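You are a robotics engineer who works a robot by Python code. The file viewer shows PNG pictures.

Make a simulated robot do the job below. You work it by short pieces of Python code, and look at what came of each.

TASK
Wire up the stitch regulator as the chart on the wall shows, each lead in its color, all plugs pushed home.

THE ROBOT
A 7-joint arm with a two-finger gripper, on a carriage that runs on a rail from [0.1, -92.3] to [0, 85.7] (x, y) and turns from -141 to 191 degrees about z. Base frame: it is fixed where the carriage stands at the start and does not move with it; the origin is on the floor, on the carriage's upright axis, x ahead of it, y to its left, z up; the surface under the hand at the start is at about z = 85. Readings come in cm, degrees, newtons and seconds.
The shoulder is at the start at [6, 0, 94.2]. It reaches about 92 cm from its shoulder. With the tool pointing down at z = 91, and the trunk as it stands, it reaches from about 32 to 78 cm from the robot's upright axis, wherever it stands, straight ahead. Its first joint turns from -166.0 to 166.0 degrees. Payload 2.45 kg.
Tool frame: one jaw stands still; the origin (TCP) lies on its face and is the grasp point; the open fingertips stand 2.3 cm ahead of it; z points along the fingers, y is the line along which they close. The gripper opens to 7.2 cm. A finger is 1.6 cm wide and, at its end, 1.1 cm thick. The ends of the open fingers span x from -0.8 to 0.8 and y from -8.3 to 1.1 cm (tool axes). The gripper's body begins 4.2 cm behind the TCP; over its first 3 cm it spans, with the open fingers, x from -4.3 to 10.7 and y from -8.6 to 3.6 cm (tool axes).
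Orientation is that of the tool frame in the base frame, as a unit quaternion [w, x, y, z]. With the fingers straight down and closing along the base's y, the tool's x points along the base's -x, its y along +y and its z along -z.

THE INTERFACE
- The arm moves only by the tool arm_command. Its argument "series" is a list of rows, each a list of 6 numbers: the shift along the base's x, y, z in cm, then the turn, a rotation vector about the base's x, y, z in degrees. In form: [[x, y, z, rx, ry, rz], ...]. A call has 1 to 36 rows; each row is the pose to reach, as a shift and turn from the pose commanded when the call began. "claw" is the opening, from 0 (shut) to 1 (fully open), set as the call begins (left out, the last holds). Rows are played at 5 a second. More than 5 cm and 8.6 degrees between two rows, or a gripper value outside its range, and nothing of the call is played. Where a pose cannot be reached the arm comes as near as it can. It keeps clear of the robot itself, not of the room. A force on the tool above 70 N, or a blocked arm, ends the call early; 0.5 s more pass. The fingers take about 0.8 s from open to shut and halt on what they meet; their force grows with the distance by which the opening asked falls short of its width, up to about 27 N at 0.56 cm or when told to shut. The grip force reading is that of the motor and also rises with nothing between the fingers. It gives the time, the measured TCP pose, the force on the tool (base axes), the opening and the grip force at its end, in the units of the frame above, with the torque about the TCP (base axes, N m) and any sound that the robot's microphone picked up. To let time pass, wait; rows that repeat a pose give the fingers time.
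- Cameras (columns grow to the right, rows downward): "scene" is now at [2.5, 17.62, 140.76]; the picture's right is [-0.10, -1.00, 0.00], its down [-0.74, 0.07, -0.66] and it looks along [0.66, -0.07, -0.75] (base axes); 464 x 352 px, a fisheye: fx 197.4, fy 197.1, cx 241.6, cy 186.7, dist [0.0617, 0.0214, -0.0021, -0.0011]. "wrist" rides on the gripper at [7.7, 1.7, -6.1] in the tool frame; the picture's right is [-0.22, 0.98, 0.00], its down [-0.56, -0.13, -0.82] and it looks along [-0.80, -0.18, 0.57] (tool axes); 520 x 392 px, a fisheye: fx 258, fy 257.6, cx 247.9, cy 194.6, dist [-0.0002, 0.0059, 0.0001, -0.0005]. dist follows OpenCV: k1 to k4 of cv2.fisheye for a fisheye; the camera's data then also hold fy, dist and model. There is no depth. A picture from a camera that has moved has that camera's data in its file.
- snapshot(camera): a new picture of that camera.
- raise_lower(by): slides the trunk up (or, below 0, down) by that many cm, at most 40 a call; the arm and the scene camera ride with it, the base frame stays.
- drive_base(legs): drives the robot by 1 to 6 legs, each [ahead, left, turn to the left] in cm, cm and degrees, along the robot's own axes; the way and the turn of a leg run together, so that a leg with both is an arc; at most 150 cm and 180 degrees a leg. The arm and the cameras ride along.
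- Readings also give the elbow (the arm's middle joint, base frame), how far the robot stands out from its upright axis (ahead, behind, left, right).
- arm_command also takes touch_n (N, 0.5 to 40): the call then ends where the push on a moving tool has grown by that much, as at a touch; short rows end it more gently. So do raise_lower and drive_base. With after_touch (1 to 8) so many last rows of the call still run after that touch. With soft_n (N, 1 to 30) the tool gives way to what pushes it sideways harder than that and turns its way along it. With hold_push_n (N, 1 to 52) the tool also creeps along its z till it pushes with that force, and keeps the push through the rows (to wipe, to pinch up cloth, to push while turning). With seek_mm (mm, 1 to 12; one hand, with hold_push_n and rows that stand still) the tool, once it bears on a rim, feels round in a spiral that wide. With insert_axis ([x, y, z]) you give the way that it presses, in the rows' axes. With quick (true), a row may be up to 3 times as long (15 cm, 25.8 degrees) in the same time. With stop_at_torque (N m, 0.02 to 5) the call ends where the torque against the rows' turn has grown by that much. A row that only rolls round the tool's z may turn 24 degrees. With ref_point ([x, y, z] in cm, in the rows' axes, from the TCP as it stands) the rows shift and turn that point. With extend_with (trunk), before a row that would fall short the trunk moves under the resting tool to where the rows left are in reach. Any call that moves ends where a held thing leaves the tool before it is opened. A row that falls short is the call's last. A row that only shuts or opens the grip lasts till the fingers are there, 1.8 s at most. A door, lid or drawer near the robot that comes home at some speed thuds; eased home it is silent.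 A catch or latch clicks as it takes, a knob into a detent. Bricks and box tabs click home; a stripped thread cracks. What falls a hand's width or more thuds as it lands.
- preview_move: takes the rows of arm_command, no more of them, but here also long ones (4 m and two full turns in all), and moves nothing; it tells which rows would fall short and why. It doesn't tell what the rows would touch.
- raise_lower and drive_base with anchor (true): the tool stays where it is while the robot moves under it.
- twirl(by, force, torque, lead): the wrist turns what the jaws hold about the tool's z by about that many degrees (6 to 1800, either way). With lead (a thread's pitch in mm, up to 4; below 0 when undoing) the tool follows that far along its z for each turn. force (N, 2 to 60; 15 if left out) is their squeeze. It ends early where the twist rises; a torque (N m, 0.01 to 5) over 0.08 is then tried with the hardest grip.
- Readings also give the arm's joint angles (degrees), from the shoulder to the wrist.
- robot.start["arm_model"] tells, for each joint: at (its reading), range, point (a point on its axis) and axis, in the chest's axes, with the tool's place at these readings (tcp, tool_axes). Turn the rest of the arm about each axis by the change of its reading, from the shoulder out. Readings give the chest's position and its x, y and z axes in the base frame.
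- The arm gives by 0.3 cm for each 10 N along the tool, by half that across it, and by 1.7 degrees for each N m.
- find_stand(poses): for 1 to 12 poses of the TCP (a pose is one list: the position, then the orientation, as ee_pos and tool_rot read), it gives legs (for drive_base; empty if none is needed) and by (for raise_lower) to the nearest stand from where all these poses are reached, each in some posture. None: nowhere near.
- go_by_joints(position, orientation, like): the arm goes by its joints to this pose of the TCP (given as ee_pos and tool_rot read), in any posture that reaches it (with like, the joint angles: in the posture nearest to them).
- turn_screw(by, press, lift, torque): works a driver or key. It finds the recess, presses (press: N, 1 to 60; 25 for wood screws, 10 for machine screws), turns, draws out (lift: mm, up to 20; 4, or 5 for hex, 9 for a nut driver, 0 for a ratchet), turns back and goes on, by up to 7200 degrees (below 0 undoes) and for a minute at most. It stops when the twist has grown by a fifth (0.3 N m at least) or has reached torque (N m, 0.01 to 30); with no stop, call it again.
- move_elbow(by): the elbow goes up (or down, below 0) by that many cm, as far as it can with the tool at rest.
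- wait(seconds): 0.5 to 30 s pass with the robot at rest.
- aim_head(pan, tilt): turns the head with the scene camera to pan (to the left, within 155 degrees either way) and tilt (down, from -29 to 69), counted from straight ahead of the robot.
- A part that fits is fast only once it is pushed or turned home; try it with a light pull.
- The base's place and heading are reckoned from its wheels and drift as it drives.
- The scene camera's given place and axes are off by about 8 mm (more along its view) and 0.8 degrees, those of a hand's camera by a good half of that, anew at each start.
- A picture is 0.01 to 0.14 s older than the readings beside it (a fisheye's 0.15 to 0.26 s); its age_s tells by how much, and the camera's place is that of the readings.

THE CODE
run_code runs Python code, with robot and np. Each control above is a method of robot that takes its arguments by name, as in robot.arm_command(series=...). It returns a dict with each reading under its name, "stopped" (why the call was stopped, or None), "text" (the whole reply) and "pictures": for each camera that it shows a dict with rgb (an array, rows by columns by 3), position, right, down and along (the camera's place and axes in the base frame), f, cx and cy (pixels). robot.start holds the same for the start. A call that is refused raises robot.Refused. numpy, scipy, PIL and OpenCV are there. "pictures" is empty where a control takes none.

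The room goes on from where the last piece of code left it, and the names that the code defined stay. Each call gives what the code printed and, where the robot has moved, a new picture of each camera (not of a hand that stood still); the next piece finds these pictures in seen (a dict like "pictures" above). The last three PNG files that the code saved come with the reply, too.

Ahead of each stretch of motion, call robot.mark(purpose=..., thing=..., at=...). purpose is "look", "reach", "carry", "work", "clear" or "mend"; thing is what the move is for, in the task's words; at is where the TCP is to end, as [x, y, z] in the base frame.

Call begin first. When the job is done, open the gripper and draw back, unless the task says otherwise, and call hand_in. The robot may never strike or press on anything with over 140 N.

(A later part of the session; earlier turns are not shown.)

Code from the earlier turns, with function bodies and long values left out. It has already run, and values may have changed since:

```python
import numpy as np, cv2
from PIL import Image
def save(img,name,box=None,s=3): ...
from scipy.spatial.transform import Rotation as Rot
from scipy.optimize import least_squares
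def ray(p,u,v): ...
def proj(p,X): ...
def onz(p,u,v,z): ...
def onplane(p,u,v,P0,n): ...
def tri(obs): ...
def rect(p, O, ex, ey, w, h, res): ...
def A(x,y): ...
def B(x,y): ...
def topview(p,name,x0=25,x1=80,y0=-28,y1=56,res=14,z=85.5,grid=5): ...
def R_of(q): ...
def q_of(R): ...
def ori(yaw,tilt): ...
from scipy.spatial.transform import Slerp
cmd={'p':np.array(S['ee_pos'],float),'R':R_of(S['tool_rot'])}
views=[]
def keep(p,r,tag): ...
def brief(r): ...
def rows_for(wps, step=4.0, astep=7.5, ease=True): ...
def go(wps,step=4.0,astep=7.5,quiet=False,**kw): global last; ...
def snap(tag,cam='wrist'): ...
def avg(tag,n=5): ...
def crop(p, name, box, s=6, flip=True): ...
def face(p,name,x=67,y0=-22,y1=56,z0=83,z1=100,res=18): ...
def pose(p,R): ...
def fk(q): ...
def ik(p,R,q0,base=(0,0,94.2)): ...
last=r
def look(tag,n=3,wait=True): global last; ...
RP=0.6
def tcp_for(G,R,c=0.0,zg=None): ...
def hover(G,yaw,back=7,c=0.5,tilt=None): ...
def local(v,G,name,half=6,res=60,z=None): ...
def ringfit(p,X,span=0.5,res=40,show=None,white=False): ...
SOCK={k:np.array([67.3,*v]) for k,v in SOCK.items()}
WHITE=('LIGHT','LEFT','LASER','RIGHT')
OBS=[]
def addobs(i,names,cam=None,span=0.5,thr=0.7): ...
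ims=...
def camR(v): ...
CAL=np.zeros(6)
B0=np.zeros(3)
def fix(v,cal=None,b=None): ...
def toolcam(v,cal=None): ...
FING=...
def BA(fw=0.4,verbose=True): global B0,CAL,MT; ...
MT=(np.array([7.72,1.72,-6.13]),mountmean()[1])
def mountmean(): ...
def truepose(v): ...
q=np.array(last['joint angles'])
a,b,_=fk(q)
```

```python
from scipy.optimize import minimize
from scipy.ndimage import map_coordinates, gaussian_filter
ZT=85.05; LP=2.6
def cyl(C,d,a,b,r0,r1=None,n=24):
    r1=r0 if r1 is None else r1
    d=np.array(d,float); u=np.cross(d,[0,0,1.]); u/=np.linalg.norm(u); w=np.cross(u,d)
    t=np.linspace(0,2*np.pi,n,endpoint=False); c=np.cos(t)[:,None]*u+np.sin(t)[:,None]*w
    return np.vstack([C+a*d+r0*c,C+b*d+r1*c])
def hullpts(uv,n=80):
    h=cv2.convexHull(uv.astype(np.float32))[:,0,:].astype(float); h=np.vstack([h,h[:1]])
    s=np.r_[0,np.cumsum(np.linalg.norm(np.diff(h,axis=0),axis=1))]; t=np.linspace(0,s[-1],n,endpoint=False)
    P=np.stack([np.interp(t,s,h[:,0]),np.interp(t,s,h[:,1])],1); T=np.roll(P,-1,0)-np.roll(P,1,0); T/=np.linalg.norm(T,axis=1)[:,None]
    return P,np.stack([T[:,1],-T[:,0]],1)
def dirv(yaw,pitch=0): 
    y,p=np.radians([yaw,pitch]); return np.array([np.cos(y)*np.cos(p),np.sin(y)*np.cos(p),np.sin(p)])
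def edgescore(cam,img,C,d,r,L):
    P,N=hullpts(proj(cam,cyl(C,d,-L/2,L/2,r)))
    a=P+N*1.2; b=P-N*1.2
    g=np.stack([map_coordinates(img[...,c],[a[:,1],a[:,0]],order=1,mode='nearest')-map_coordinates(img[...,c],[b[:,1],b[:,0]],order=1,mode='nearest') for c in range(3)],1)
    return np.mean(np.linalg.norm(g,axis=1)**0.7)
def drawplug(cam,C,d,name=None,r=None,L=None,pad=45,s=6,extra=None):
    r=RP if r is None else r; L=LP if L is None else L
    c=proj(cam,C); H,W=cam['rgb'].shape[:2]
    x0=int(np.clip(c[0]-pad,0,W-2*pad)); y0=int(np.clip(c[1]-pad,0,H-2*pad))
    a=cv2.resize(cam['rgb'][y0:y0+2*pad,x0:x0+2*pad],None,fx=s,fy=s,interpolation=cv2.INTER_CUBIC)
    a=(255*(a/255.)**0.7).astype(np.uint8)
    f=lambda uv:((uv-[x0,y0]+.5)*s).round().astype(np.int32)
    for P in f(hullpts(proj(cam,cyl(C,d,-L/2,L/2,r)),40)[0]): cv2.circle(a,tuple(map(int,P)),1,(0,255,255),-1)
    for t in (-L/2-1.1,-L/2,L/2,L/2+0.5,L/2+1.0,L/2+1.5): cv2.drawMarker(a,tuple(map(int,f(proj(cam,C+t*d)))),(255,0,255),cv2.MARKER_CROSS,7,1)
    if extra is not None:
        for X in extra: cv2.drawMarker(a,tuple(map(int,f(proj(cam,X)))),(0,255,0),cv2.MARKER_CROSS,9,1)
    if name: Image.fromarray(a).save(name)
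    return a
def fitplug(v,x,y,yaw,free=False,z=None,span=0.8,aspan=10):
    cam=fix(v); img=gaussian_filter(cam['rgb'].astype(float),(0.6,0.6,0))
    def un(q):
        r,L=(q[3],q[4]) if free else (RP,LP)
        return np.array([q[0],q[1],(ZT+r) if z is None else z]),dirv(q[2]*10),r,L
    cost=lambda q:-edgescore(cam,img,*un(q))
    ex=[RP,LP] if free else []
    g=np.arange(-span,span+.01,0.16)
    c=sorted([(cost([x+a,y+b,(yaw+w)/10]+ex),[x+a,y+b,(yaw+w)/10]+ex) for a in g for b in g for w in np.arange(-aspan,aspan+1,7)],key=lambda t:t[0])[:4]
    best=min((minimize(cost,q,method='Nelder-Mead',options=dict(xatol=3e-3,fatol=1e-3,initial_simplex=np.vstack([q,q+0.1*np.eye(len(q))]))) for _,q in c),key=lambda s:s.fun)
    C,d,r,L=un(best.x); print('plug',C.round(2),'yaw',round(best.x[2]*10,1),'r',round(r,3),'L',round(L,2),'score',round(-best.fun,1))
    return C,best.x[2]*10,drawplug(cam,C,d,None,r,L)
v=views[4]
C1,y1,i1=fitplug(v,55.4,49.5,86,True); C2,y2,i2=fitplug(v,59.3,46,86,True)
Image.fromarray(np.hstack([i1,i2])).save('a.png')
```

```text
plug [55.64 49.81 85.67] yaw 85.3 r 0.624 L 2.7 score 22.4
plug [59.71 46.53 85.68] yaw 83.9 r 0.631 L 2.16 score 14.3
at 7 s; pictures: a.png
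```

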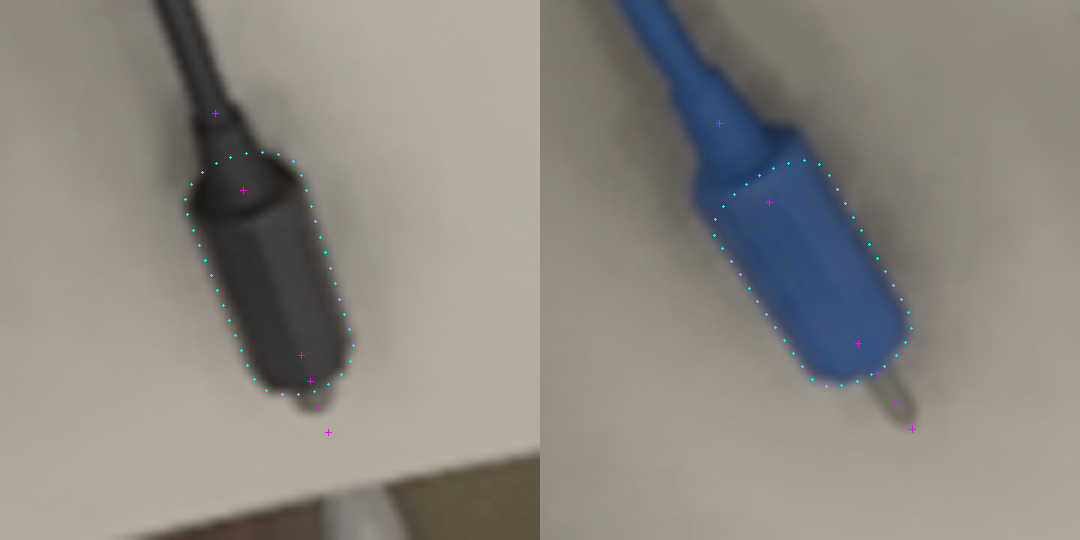

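```python
TILT=20; RP=0.61; LP=2.7; BACK=0.4; HT=2.5
def now():
    p=robot.snapshot(camera='wrist')['pictures']['wrist']; return truepose(p)
def sync():
    cmd['p'],cmd['R']=now()
def grasp_pose(C,yaw,c=0.2,tilt=None,h=None,back=None):
    tilt=TILT if tilt is None else tilt; R=ori(yaw,tilt); G=np.array(C)-(BACK if back is None else back)*dirv(yaw)
    zg=(ZT+(HT if h is None else h)-G[2])/np.cos(np.radians(tilt))
    return tcp_for(G,R,c,zg),R
def descend(C,yaw,**k):
    sync(); p,R=grasp_pose(C,yaw,**k); z=R.apply([0,0,1])
    robot.mark(purpose='reach',thing=THING,at=list(map(float,p)))
    r=go([(p-3*z,R),(p-1.2*z,R),(p-0.4*z,R),(p-0.1*z,R),(p,R)],step=2.5)
    return p,R
THING='black lead, left plug'
C,yaw,_=fitplug(views[4],55.64,49.8,85,span=0.2,aspan=0)
p,R=descend(C,yaw)
v=look('blackL down'); brief(last); print(p.round(2),truepose(v)[0].round(2))
C2,y2,i2=fitplug(v,*C[:2],yaw,span=0.3,aspan=0)
Image.fromarray(i2).save('a.png'); crop(v,'b.png',(140,40,330,230),5)
```

```text
plug [55.64 49.85 85.66] yaw 85.1 r 0.61 L 2.7 score 22.3
stopped None | t 8.3 | pos [54.81, 48.6, 87.49] | F [-2.7, -0.4, 4.3] | T [-0.01, 0.13, 0.03] | gap 2.6 0.1 | J [-0.7, 48.8, 47.8, 91.6, -41.1, 47.5, -44.3]
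    joints allow a turn about the tool's z of: [340.0, -140.0]
stopped None | t 8.8 | pos [54.84, 48.6, 87.49] | F [-2.6, -0.4, 3.1] | T [0.04, 0.09, 0.01] | gap 2.6 0.1 | J [-0.7, 48.8, 47.8, 91.6, -41.1, 47.5, -44.3]
    mean force: [-1.77, -0.28, 2.49]
[54.74 48.83 87.55] [54.71 48.62 87.53]
plug [55.68 49.64 85.66] yaw 85.0 r 0.61 L 2.7 score 14.8
at 9 s; pictures: scene, wrist, a.png, b.png
```

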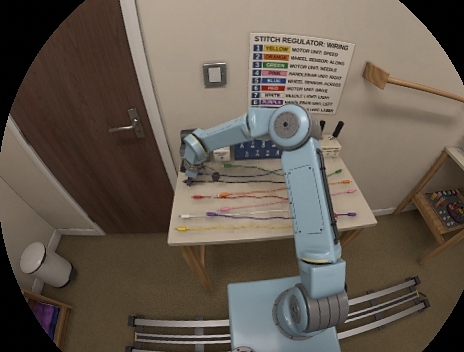

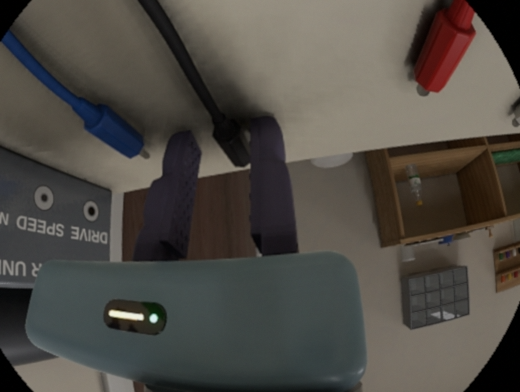

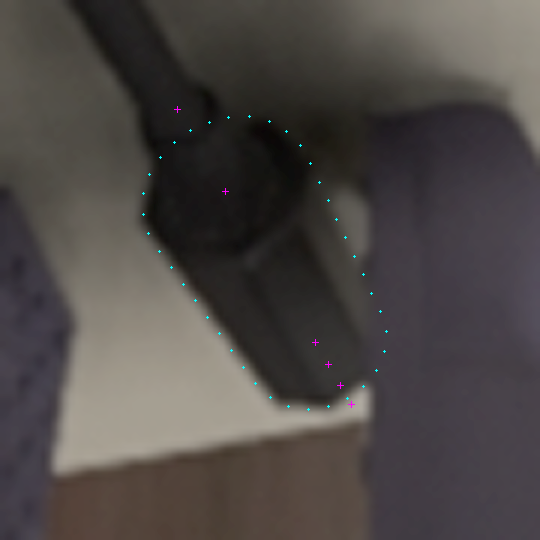

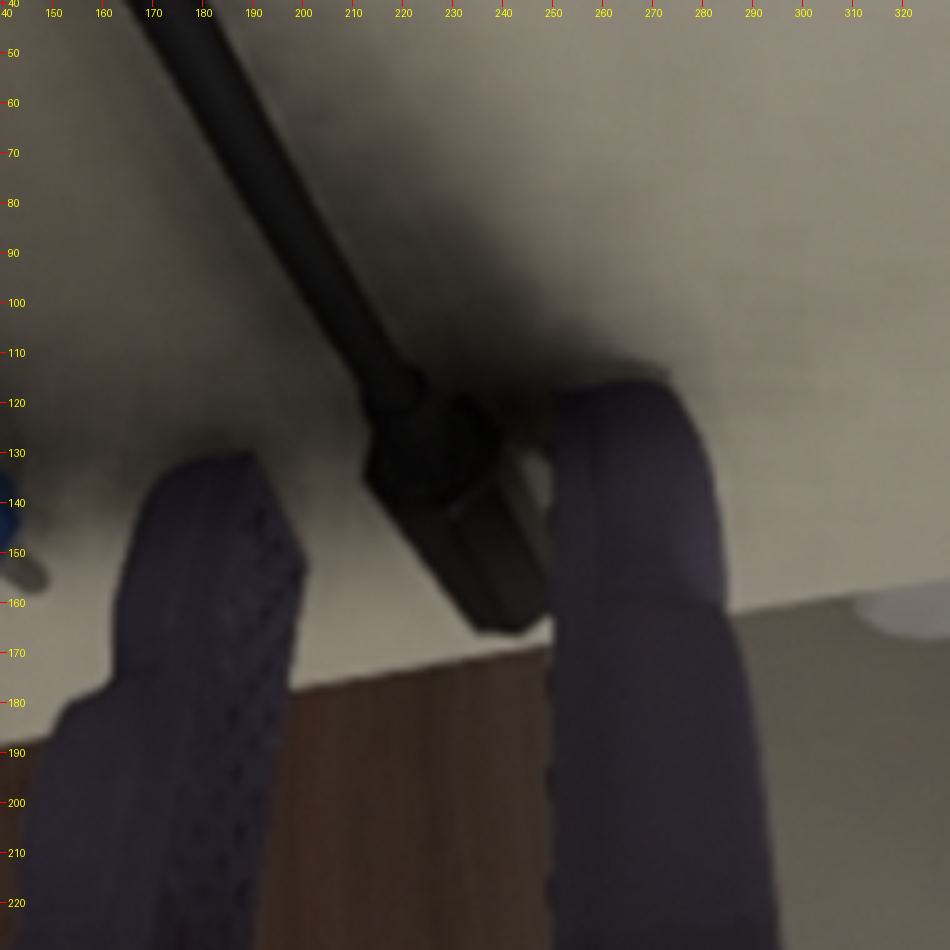

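```python
def hold(n=2,**kw):
    global last
    r=robot.arm_command(series=[[0,0,0,0,0,0]]*n,**kw); last=r; return r
def close():
    robot.mark(purpose='reach',thing=THING,at=list(map(float,cmd['p'])))
    r=hold(1,claw=0.0); brief(r); return r
close()
v=look('blackL gripped'); brief(last)
crop(v,'b.png',(170,70,300,200),6)
gp,gR=truepose(v); print(gp.round(2))
```

```text
stopped None | t 9.8 | pos [54.98, 48.63, 87.38] | F [0.3, -1.5, 2.6] | T [-0.02, 0.01, -0.01] | gap 1.16 27.2 | J [-0.7, 48.8, 47.8, 91.4, -41.1, 47.6, -44.3]
    mean force: [-0.87, -0.5, 2.75]
    joints allow a turn about the tool's z of: [340.0, -140.0]
stopped None | t 10.3 | pos [54.98, 48.63, 87.38] | F [-0.6, -0.9, 2.2] | T [0.0, 0.03, 0.03] | gap 1.16 27.0 | J [-0.7, 48.8, 47.8, 91.4, -41.1, 47.6, -44.3]
    mean force: [0.12, -1.25, 3.14]
[54.71 48.64 87.45]
at 10 s; pictures: scene, wrist, b.png
```

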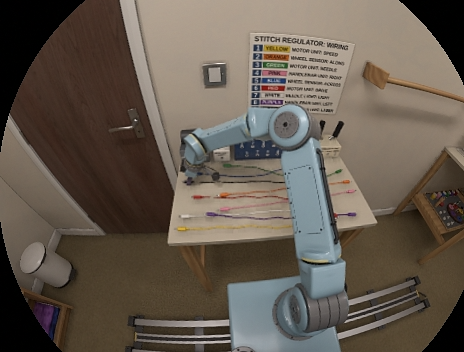

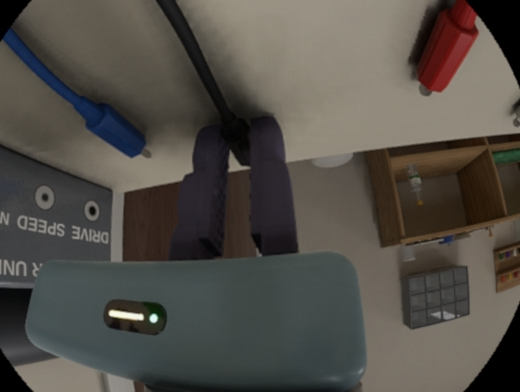

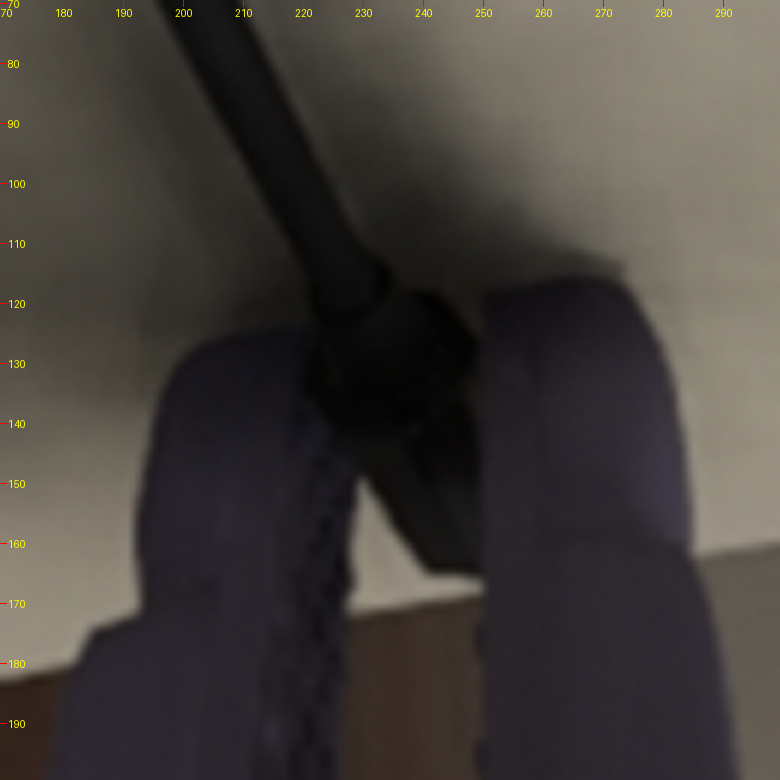

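```python
H={}  # held plug in the tool frame
def setheld(C,pin,v,dz=None):
    p,R=truepose(v); Ct=R.inv().apply(np.array([C[0],C[1],p[2]-1.85 if dz is None else p[2]-dz])-p); Ct[1]=-0.6
    d=R.inv().apply([0,0,1.]); d=np.cross([0,1,0],d); d/=np.linalg.norm(d)
    if d[0]>0: d=-d
    H.update(C=Ct,d=d,pin=pin); print('held',Ct.round(2),d.round(3))
setheld([55.66,49.75],1.0,v)
def Rins(roll=0):
    pitch=np.degrees(np.arctan2(H['d'][2],-H['d'][0]))
    return Rot.from_euler('x',roll,degrees=True)*ori(0,pitch)
def at_socket(k,gap,up=0,left=0,roll=0):
    # TCP pose with the pin's tip 'gap' before the socket
    R=Rins(roll); tip=H['C']+H['d']*(LP/2+H['pin'])
    return SOCK[k]+[-gap,left,up]-R.apply(tip),R
sync(); p0,R_=cmd['p'].copy(),cmd['R']
pe,Re=at_socket('9',3.0,2.5)
print(pe)
def smooth(wps,step=4.0,astep=7.5):
    # rounded path through waypoints (corner cutting), returned as dense waypoints
    P=[cmd['p']]+[np.array(w[0],float) for w in wps]; Rs=[cmd['R']]+[w[1] for w in wps]
    N=list(zip(P,Rs))
    mix=lambda a,b,t:(a[0]*(1-t)+b[0]*t,Slerp([0,1],Rot.concatenate([a[1],b[1]]))(t))
    for _ in range(3):
        M=[N[0]]
        for i in range(len(N)-1):
            if i>0: M.append(mix(N[i],N[i+1],.25))
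            if i<len(N)-2: M.append(mix(N[i],N[i+1],.75))
        M.append(N[-1]); N=M
    L=np.r_[0,np.cumsum([max(np.linalg.norm(N[i+1][0]-N[i][0])/step,np.degrees((N[i+1][1]*N[i][1].inv()).magnitude())/astep,1e-4) for i in range(len(N)-1)])]
    n=int(np.ceil(L[-1]+1.0)); w=np.ones(n); 
    if n>2: w[0]=0.55; w[-1]=0.45
    s=np.cumsum(w)/w.sum()*L[-1]; out=[]
    for t in s:
        i=min(np.searchsorted(L,t,side='right')-1,len(N)-2); out.append(mix(N[i],N[i+1],min(1,(t-L[i])/(L[i+1]-L[i]))))
    return out
def flow(wps,step=4.0,astep=7.5,**kw):
    w=smooth(wps,step,astep)
    pv=robot.preview_move(series=rows_for(w,4.9,8.5))['text']
    if 'every row' not in pv: print('NOT MOVED:',pv); return None
    return go(w,4.9,8.5,**kw)
robot.mark(purpose='carry',thing='black lead to regulator socket 9',at=list(map(float,pe)))
flow([(p0+[0,-1,8],R_),([55,28,98],ori(35,20)),(pe+[-3,1,3],Re),(pe,Re)])
v=look('pre9')
save(v['rgb'][::-1,::-1].copy(),'b.png',None,2.5)
face(fix(v),'a.png',67.28,-6,32,83,98,30);
```

```text
held [-0.48 -0.6   2.14] [-0.94  0.    0.34]
[60.73616729 11.96655825 91.61931809]
stopped None | t 13.8 | pos [61.06, 12.13, 91.51] | F [0.4, 0.0, 0.0] | T [-0.02, -0.01, 0.02] | gap 1.16 26.9 | J [18.9, 30.0, 21.5, 104.7, -30.1, 33.2, 7.3]
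    joints allow a turn about the tool's z of: [300.0, -200.0]
at 14 s; pictures: scene, wrist, b.png, a.png
```

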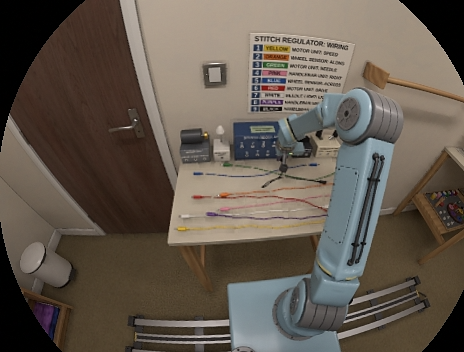

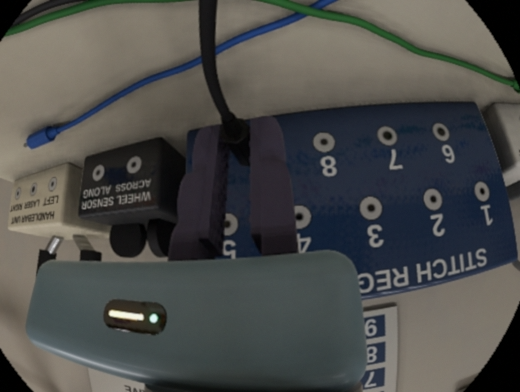

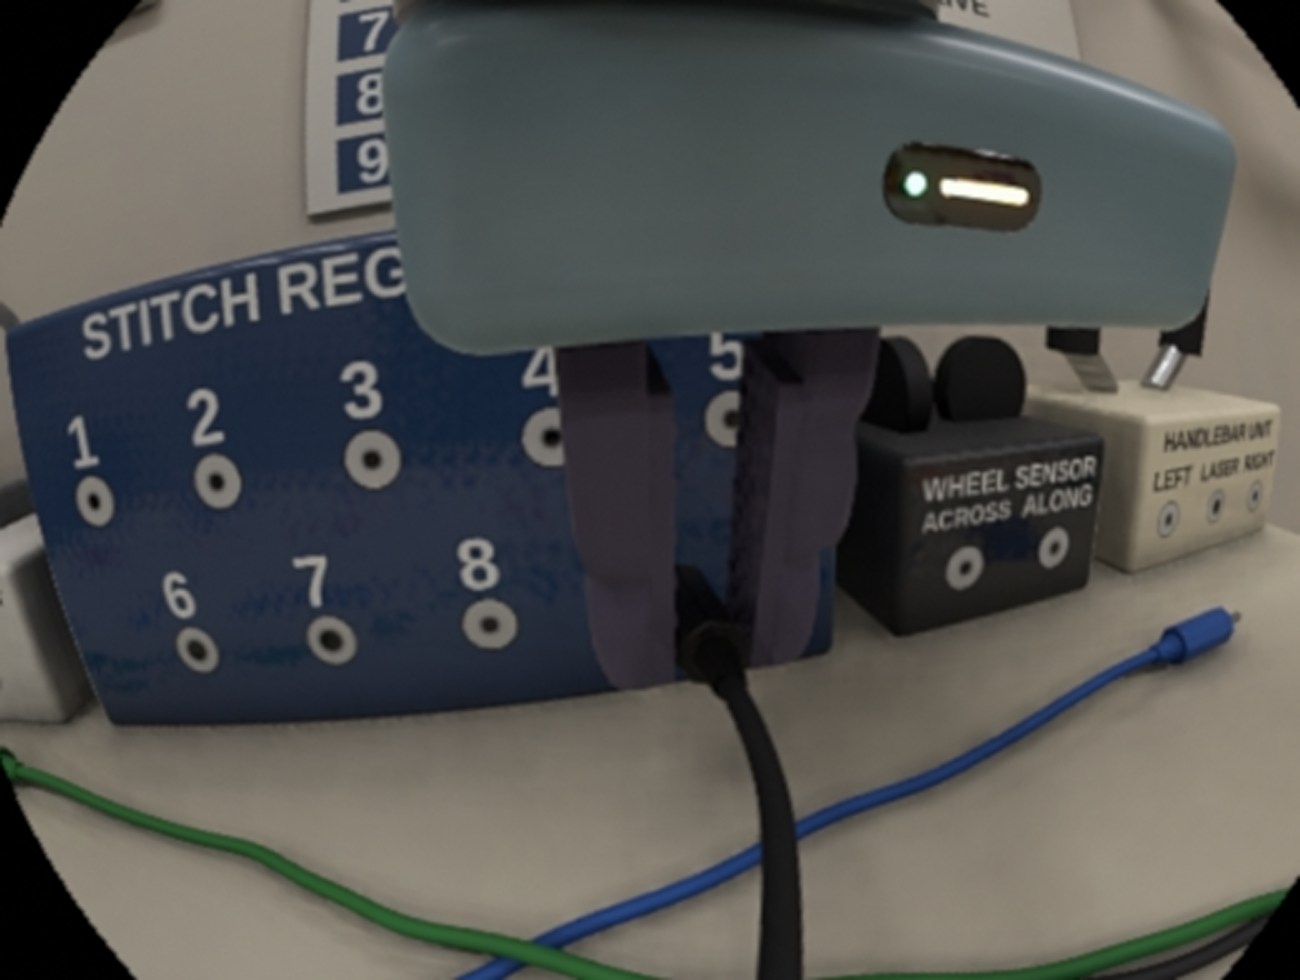

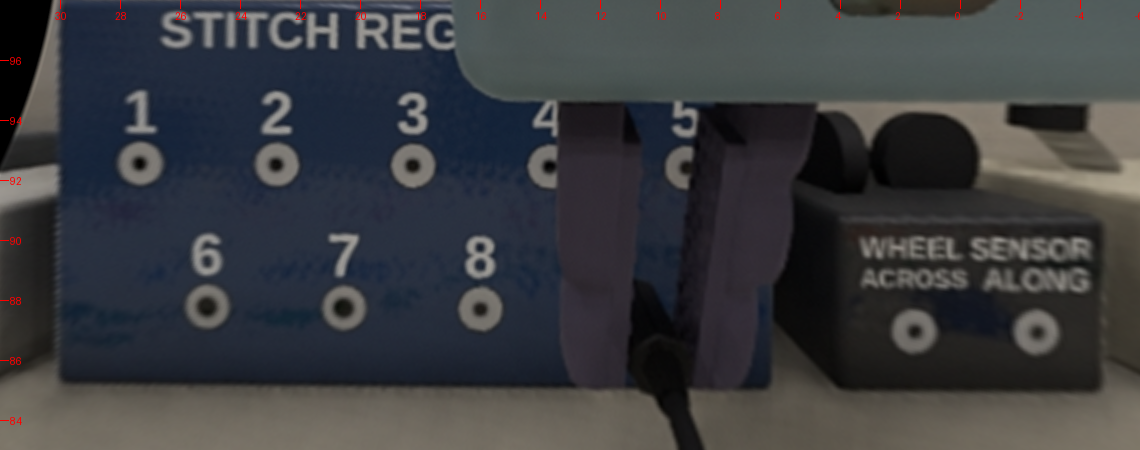

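```python
i=len(views)-1; print(i,views[i]['tag'],truepose(views[i])[0].round(2),cmd['p'].round(2))
ims=[addobs(i,['1','2','3','6','7','8','ACROSS','ALONG','LEFT','LASER','RIGHT'],cam=fix(views[i]),span=0.9),
     addobs(6,['DRIVE','SPEED'],cam=fix(views[6]),span=0.9)]
Image.fromarray(np.vstack(ims)).save('a.png')
def sockmodel(m):
    # regulator: x,y,z of socket 3, yaw, pitch of row, row height ; other sockets: y each, x per unit, one z
    x,y,z,a,s,h=m[:6]; e=np.array([-np.sin(np.radians(a)),np.cos(np.radians(a)),0]); O=np.array([x,y,z]); D={}
    for j in range(5): D[str(j+1)]=O+e*s*(2-j)
    for j in range(4): D[str(j+6)]=O+e*s*(1.5-j)-[0,0,h]
    zz,ss=m[6],m[7]
    for (names,q) in ((['DRIVE','SPEED','NEEDLE'],m[8:10]),(['LIGHT'],m[10:12]),(['ACROSS','ALONG'],m[12:14]),(['LEFT','LASER','RIGHT'],m[14:16])):
        for j,k in enumerate(names): D[k]=np.array([q[0],q[1],zz])+e*ss*((len(names)-1)/2-j)
    return D
M0=np.array([67.25,18.2,92.3,0,4.55,4.75,87,4.05,67.25,47.45,67.25,35.9,67.25,-0.5,67.25,-13.5]); M=M0.copy()
def BA2(fw=0.25,sp=0.04,sr=0.05,verbose=True):
    global CAL,B0,M,VO
    vs=sorted({o[0] for o in OBS}); byv={i:[o for o in OBS if o[0]==i] for i in vs}
    def f(x):
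        cal=x[:6]; b=x[6:9]; m=x[9:25]; vo=x[25:].reshape(-1,6); D=sockmodel(m); r=[]
        for j,i in enumerate(vs):
            c=fix(views[i],cal+vo[j],b); o=byv[i]
            r.append(((proj(c,np.array([D[k[1]] for k in o]))-np.array([k[2:4] for k in o]))/0.3).ravel())
        tc=toolcam(views[0],cal)
        r+=[(proj(tc,X)-uv)*fw for X,uv in FING]
        r+=[cal[:3]/0.35,cal[3:]/0.45,b/[0.2,0.3,0.3],(m-M0)/1.0,(vo/([sp]*3+[sr]*3)).ravel()]
        return np.concatenate(r)
    s=least_squares(f,np.r_[CAL,B0,M,np.zeros(6*len(vs))],loss='soft_l1',f_scale=2); x=s.x
    CAL=x[:6]; B0=x[6:9]; M=x[9:25]; VO=dict(zip(vs,x[25:].reshape(-1,6))); C=np.sqrt(np.diag(np.linalg.inv(s.jac.T@s.jac)))
    SOCK.update(sockmodel(M))
    if verbose:
        print('cal',CAL.round(2),'+-',C[:6].round(2),'base',B0.round(2),'rms px',round(float(np.sqrt(np.mean((s.fun[:2*len(OBS)]*0.3)**2))),2))
        print('fingers',(s.fun[2*len(OBS):2*len(OBS)+2*len(FING)]/fw).round(1))
        print('M',M.round(2),'\n +-',C[9:25].round(2))
        for i in vs: print(' view',i,VO[i].round(2))
BA2(0.02); BA2(0.25)
```

```text
7 pre9 [60.9  12.11 91.57] [60.74 11.97 91.62]
7 1 [481.6 190.8] 0.97 [ 0.   -0.02  0.35] 
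7 2 [432.7 198.6] 0.97 [0.   0.23 0.47] 
7 3 [370.5 207.4] 0.96 [0.   0.   0.38] 
7 6 [440.7 131.5] 0.86 [0.   0.33 0.5 ] 
7 7 [386.9 135.2] 0.85 [0.   0.25 0.45] 
7 8 [323.5 141.7] 0.97 [0.   0.08 0.4 ] 
7 ACROSS [133.4 164.4] 0.98 [0.   0.08 0.42] 
7 ALONG [ 97.8 172.5] 0.98 [0.   0.05 0.42] 
7 LEFT [ 52.  183.6] 0.97 [ 0.   -0.25  0.55] 
7 LASER [ 32.8 188.9] 0.97 [ 0.   -0.38  0.52] 
7 RIGHT [ 17.4 193.1] 0.94 [ 0.   -0.48  0.47] 
6 DRIVE [ 91.7 210.2] 0.72 [ 0.   -0.05 -0.08] 
6 SPEED [ 44.5 197. ] 0.92 [ 0.   -0.05 -0.05] 
cal [-0.09  0.25 -0.01 -0.05 -0.17 -0.3 ] +- [0.09 0.26 0.08 0.12 0.12 0.07] base [0.16 0.12 0.01] rms px 0.08
fingers [-3.   4.2 -0.1  2.8  1.9  5.9  0.6  2.7  2.8  4.7]
M [ 6.704e+01  1.827e+01  9.230e+01 -5.000e-02  4.510e+00  4.700e+00
  8.692e+01  4.050e+00  6.716e+01  4.731e+01  6.707e+01  3.578e+01
  6.713e+01 -3.900e-01  6.707e+01 -1.351e+01] 
 +- [0.07 0.1  0.28 0.19 0.01 0.02 0.27 0.02 0.07 0.09 0.08 0.1  0.1  0.11
 0.13 0.18]
 view 0 [ 0.    0.01 -0.   -0.01  0.01  0.  ]
 view 3 [-0.    0.   -0.01  0.   -0.01 -0.01]
 view 4 [ 0.   -0.04  0.    0.02  0.    0.01]
 view 6 [-0.    0.04 -0.   -0.01 -0.   -0.01]
 view 7 [-0.   -0.01  0.    0.   -0.   -0.  ]
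cal [-0.07  0.43 -0.05 -0.06 -0.13 -0.31] +- [0.07 0.09 0.05 0.11 0.11 0.07] base [0.1  0.09 0.03] rms px 0.08
fingers [-3.6  0.4 -0.3 -0.8  1.6  2.4  0.8 -0.6  2.7  1.5]
M [ 6.704e+01  1.828e+01  9.249e+01 -2.000e-02  4.510e+00  4.690e+00
  8.711e+01  4.050e+00  6.715e+01  4.733e+01  6.707e+01  3.580e+01
  6.715e+01 -3.600e-01  6.710e+01 -1.348e+01] 
 +- [0.07 0.07 0.11 0.18 0.01 0.02 0.11 0.02 0.07 0.07 0.08 0.08 0.09 0.1
 0.12 0.17]
 view 0 [ 0.    0.01 -0.   -0.01  0.01  0.  ]
 view 3 [-0.   -0.   -0.01  0.   -0.01 -0.  ]
 view 4 [-0.   -0.04  0.    0.02 -0.    0.01]
 view 6 [-0.    0.04 -0.   -0.01 -0.   -0.01]
 view 7 [ 0.   -0.01  0.    0.    0.   -0.  ]
at 14 s; pictures: a.png
```

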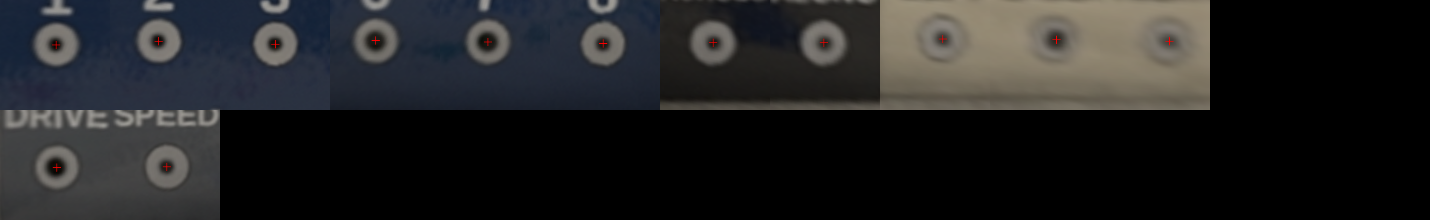

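```python
np.set_printoptions(suppress=True,linewidth=160)
a=face(fix(views[7]),None,67.06,8,30,84,90,55); b=face(fix(views[6]),None,67.15,34,56,84,90,55); c=face(fix(views[7]),None,67.13,-20,2,84,90,55)
Image.fromarray(np.vstack([a,b,c])).save('a.png')
# vertical profiles
for v,x,y in ((7,67.06,18.2),(7,67.06,22.8),(6,67.15,49.4),(4,67.15,45.4),(7,67.13,-0.4)):
    zs=np.arange(84.5,85.8,0.02); cam=fix(views[v]); uv=proj(cam,np.stack([zs*0+x,zs*0+y,zs],1))
    g=map_coordinates(gaussian_filter(cam['rgb'].astype(float).mean(2),0.6),[uv[:,1],uv[:,0]],order=1)
    print(v,y,zs[np.argmin(np.gradient(g))].round(2))
tc=toolcam(views[7]); 
C,yaw,im=fitplug(views[4],55.64,49.8,85,span=0.2,aspan=0)
setheld(C,1.0,views[6])
Image.fromarray(drawplug(tc,H['C'],H['d'],pad=45,s=8)).save('b.png')
```

```text
7 18.2 85.14
7 22.8 85.14
6 49.4 84.98
4 45.4 85.16
7 -0.4 85.2
plug [55.63 49.83 85.66] yaw 85.2 r 0.61 L 2.7 score 22.2
held [-0.56 -0.6   2.17] [-0.94  0.    0.34]
at 14 s; pictures: a.png, b.png
```

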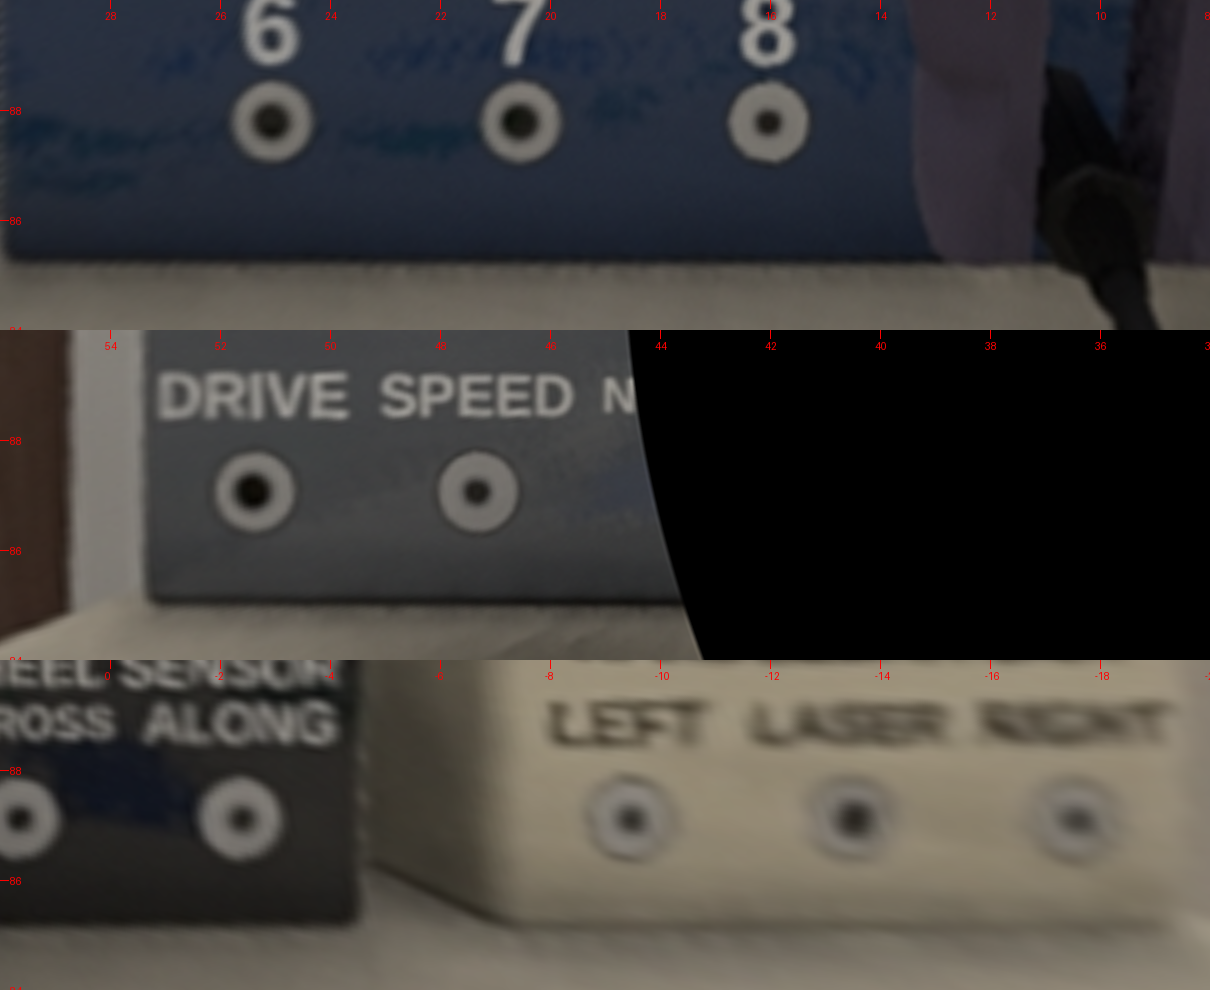

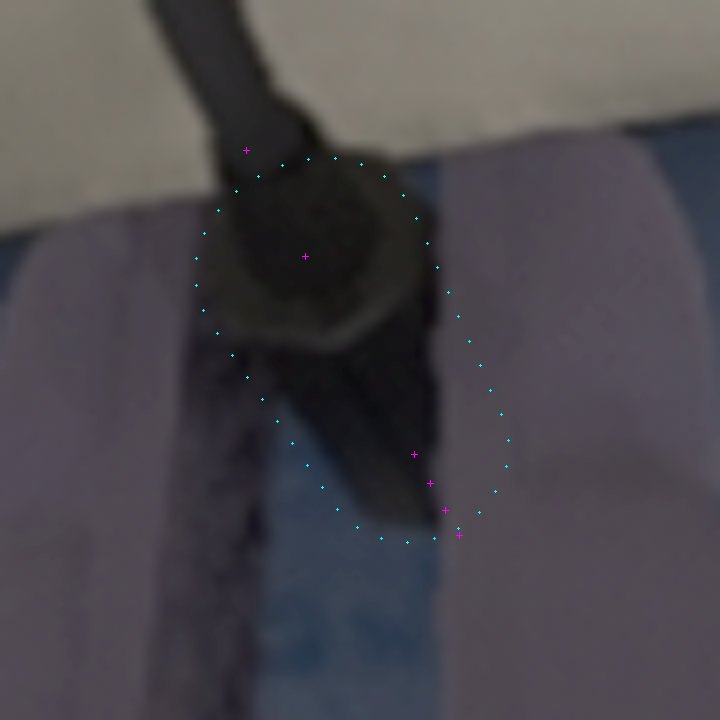

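```python
def fitheld(v,name='b.png',pitch=False):
    tc=toolcam(v); img=gaussian_filter(v['rgb'].astype(float),(0.6,0.6,0)); img=255*(img/255)**0.5
    up=np.cross(H['d'],[0,1,0]); up=up if up[2]<0 else -up
    def un(q):
        d=H['d']*np.cos(q[2]/2)+up*np.sin(q[2]/2) if pitch else H['d']
        return H['C']+q[0]*np.array([0,1,0])+q[1]*up,d
    def cost(q):
        C,d=un(q); P,N=hullpts(proj(tc,cyl(C,d,-LP/2,LP/2,RP)),120)
        b0=proj(tc,C-d*(LP/2+1.0))
        m=(P[:,0]<247.5)&(np.linalg.norm(P-b0,axis=1)>9); P=P[m]; N=N[m]; a=P+N*1.2; b=P-N*1.2
        g=np.stack([map_coordinates(img[...,c],[a[:,1],a[:,0]],order=1)-map_coordinates(img[...,c],[b[:,1],b[:,0]],order=1) for c in range(3)],1)
        return -np.mean(np.linalg.norm(g,axis=1)**0.7)
    c=sorted([(cost([a,b,w]),[a,b,w]) for a in np.arange(-.15,.16,.05) for b in np.arange(-.3,.31,.05) for w in ((-.2,-.1,0,.1,.2) if pitch else (0,))],key=lambda t:t[0])[0][1]
    s=minimize(cost,c,method='Nelder-Mead',options=dict(xatol=2e-3,initial_simplex=np.vstack([c,c+0.04*np.eye(3)])))
    C,d=un(s.x); print('held fit: dy, up, pitch',s.x[:2].round(2),round(np.degrees(s.x[2]/2),1) if pitch else '-','score',round(-s.fun,1),'C',C.round(2))
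    im=drawplug(tc,C,d,name,pad=40,s=7)
    return C,d,im
Cp,dp,i1=fitheld(views[7],None,True); Cn,dn,i2=fitheld(views[7],None)
Image.fromarray(np.hstack([i1,i2])).save('b.png')
H['C']=Cn
def locate(v,k,names,thr=0.8,span=0.4,verbose=True):
    # where socket k shows in this view, from its neighbours
    cam=fix(v); e=[]
    for n in names:
        uv,s,Y=ringfit(cam,SOCK[n],span,white=n in WHITE)
        if verbose: print('  ',n,round(s,2),(Y-SOCK[n]).round(2))
        if s>thr: e.append(Y-SOCK[n])
    e=np.median(e,0) if e else np.zeros(3)
    p,R=truepose(v); tip=p+R.apply(H['C']+H['d']*(LP/2+H['pin'])); d=R.apply(H['d'])
    off=SOCK[k]+e-tip; print('tip->socket',off.round(2),'axis',d.round(3)); return off
sync(); pe,Re=at_socket('9',0.5)
robot.mark(purpose='carry',thing='black lead to regulator socket 9',at=list(map(float,pe)))
flow([(pe+[-1.2,0,0.2],Re),(pe,Re)],step=1.6)
v=look('al9'); off=locate(v,'9',['8','7','3','ACROSS'])
```

```text
held fit: dy, up, pitch [ 0.05 -0.09] -0.5 score 12.6 C [-0.52 -0.55  2.26]
held fit: dy, up, pitch [ 0.05 -0.1 ] - score 12.5 C [-0.52 -0.55  2.27]
stopped None | t 15.4 | pos [63.03, 12.03, 89.68] | F [0.0, -0.1, 0.4] | T [0.0, -0.02, -0.01] | gap 1.16 27.2 | J [17.5, 33.6, 20.2, 101.6, -30.9, 32.7, 7.8]
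    joints allow a turn about the tool's z of: [260.0, -200.0]
   8 0.97 [0.   0.1  0.15]
   7 0.89 [0.   0.08 0.15]
   3 0.96 [0.   0.1  0.12]
   ACROSS 0.98 [0.   0.18 0.15]
tip->socket [0.47 0.09 0.04] axis [ 1.    -0.001  0.001]
at 16 s; pictures: scene, wrist, b.png
```

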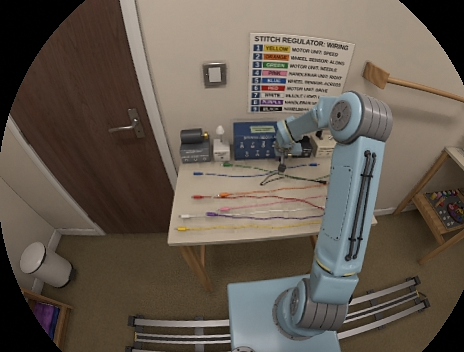

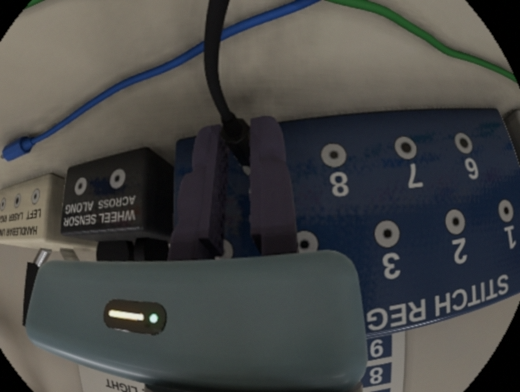

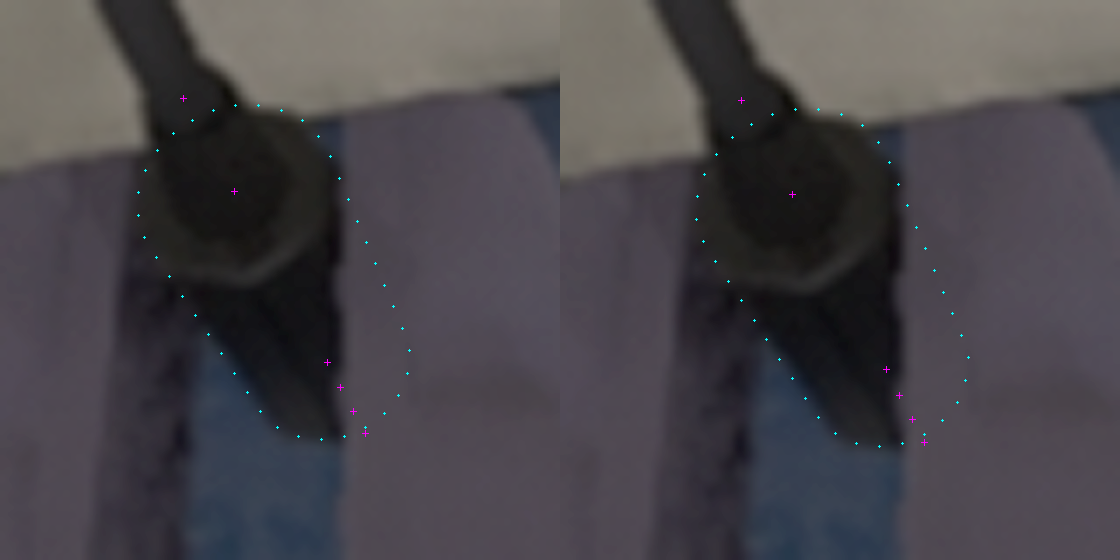

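```python
def push(off,depth,touch=10,step=0.2,**kw):
    global last
    xs=np.arange(step,depth+step-1e-6,step); xs[-1]=depth
    rows=[[float(x),float(off[1]),float(off[2]),0,0,0] for x in xs]
    r=robot.arm_command(series=rows,touch_n=touch,**kw); last=r; brief(r); return r
robot.mark(purpose='work',thing='black plug into regulator socket 9',at=list(map(float,at_socket('9',-1.0)[0])))
push(off,1.6,touch=10)
v=look('in9'); brief(last); off=locate(v,'9',['8','7','3','ACROSS'])
_=fitheld(v,'b.png',True)
```

```text
stopped stopped in row 8: the force on the tool changed by as much as was asked; the commanded pose now lies on the row's line, as far along as the tool got | t 18.5 | pos [64.08, 11.99, 89.71] | F [-0.7, 0.2, -2.1] | T [0.0, 0.05, 0.0] | gap 1.16 26.6 | J [16.9, 35.0, 19.9, 98.9, -31.1, 34.2, 7.1]
    joints allow a turn about the tool's z of: [260.0, -200.0]
    stopped in row 8: the force on the tool changed by as much as was asked; the commanded pose now lies on the row's line, as far along as the tool got
stopped None | t 19.0 | pos [64.09, 11.98, 89.72] | F [-1.6, 2.0, -1.2] | T [0.01, 0.1, 0.05] | gap 1.16 26.9 | J [17.1, 35.1, 20.1, 98.7, -31.0, 34.6, 6.7]
    mean force: [-1.25, 0.71, -1.23]
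   8 0.96 [0.   0.   0.07]
   7 0.87 [ 0.   -0.02  0.07]
   3 0.96 [ 0.   -0.02  0.07]
   ACROSS 0.98 [0.  0.  0.1]
tip->socket [-0.68  0.03  0.1 ] axis [ 1.    -0.001 -0.007]
held fit: dy, up, pitch [0.07 0.04] 0.1 score 12.7 C [-0.53 -0.48  2.23]
at 19 s; pictures: scene, wrist, b.png
```

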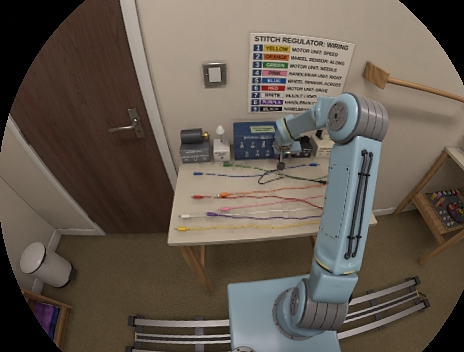

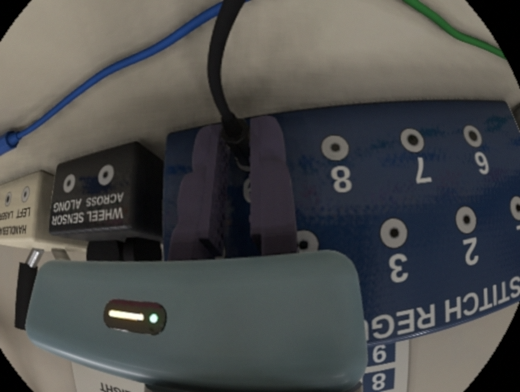

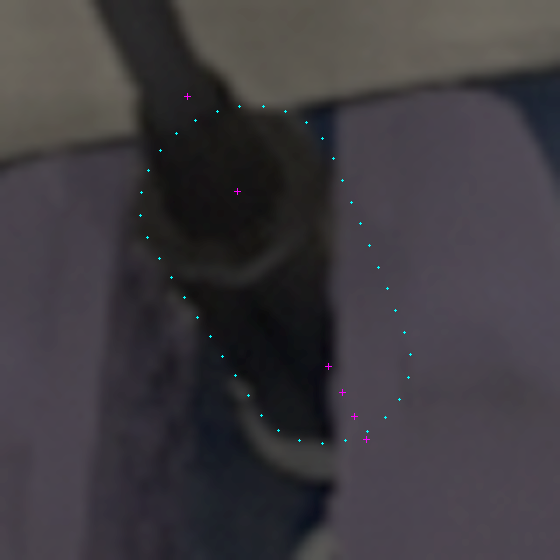

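```python
push([0,0,0],0.8,touch=20,step=0.2)
v=look('in9b'); brief(last); off=locate(v,'9',['8','7','3','ACROSS'])
crop(v,'b.png',(195,100,285,200),7)
```

```text
stopped None | t 20.2 | pos [64.6, 12.12, 89.59] | F [-13.8, 1.3, -1.4] | T [0.01, 0.25, -0.06] | gap 1.16 26.7 | J [16.8, 35.9, 20.1, 97.3, -31.1, 35.8, 6.2]
    joints allow a turn about the tool's z of: [260.0, -200.0]
    heard: snap
stopped None | t 20.8 | pos [64.6, 12.12, 89.6] | F [-14.9, 1.7, -1.2] | T [0.08, 0.26, -0.04] | gap 1.16 26.8 | J [16.8, 35.9, 20.1, 97.3, -31.1, 35.8, 6.2]
    mean force: [-14.38, 1.45, -1.0]
   8 0.96 [0.   0.08 0.1 ]
   7 0.86 [0.   0.05 0.1 ]
   3 0.95 [0.   0.08 0.1 ]
   ACROSS 0.98 [0.   0.08 0.12]
tip->socket [-1.14  0.04  0.12] axis [ 1.    -0.004 -0.012]
at 21 s; pictures: scene, wrist, b.png
```

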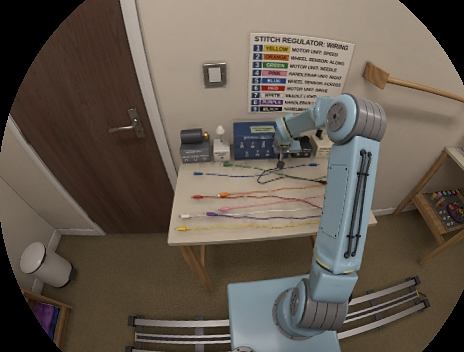

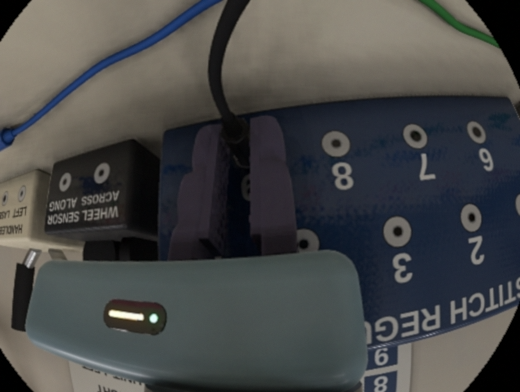

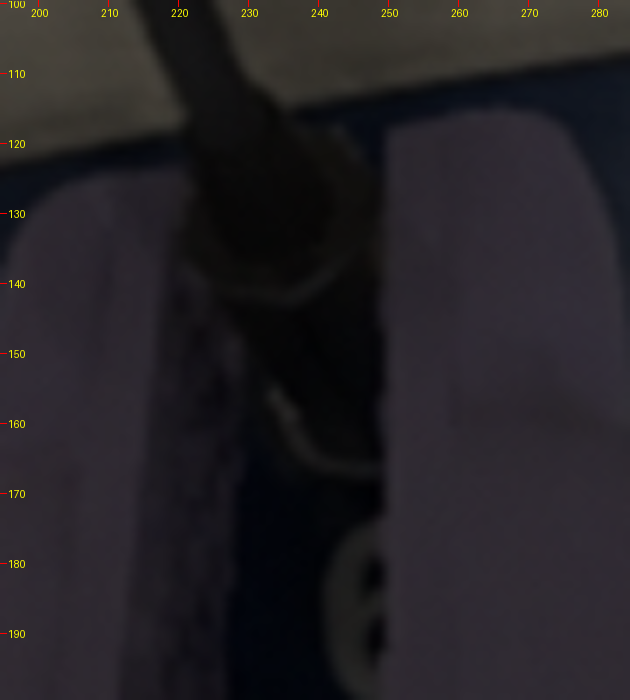

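```python
def tug(d=0.45):
    global last
    robot.mark(purpose='work',thing=THING+': light pull',at=list(map(float,now()[0])))
    r=robot.arm_command(series=[[-d*0.7,0,0,0,0,0],[-d,0,0,0,0,0]]); last=r; brief(r); return r
tug(0.45); print(now()[0].round(2))
topview(seen['scene'],'a.png')
```

```text
stopped None | t 21.4 | pos [64.58, 12.11, 89.57] | F [0.6, 1.2, -2.5] | T [0.06, 0.04, 0.05] | gap 1.16 26.8 | J [17.0, 35.6, 20.1, 97.9, -31.0, 34.7, 6.4]
    joints allow a turn about the tool's z of: [260.0, -200.0]
[64.4  12.12 89.71]
at 21 s; pictures: scene, wrist, a.png
```

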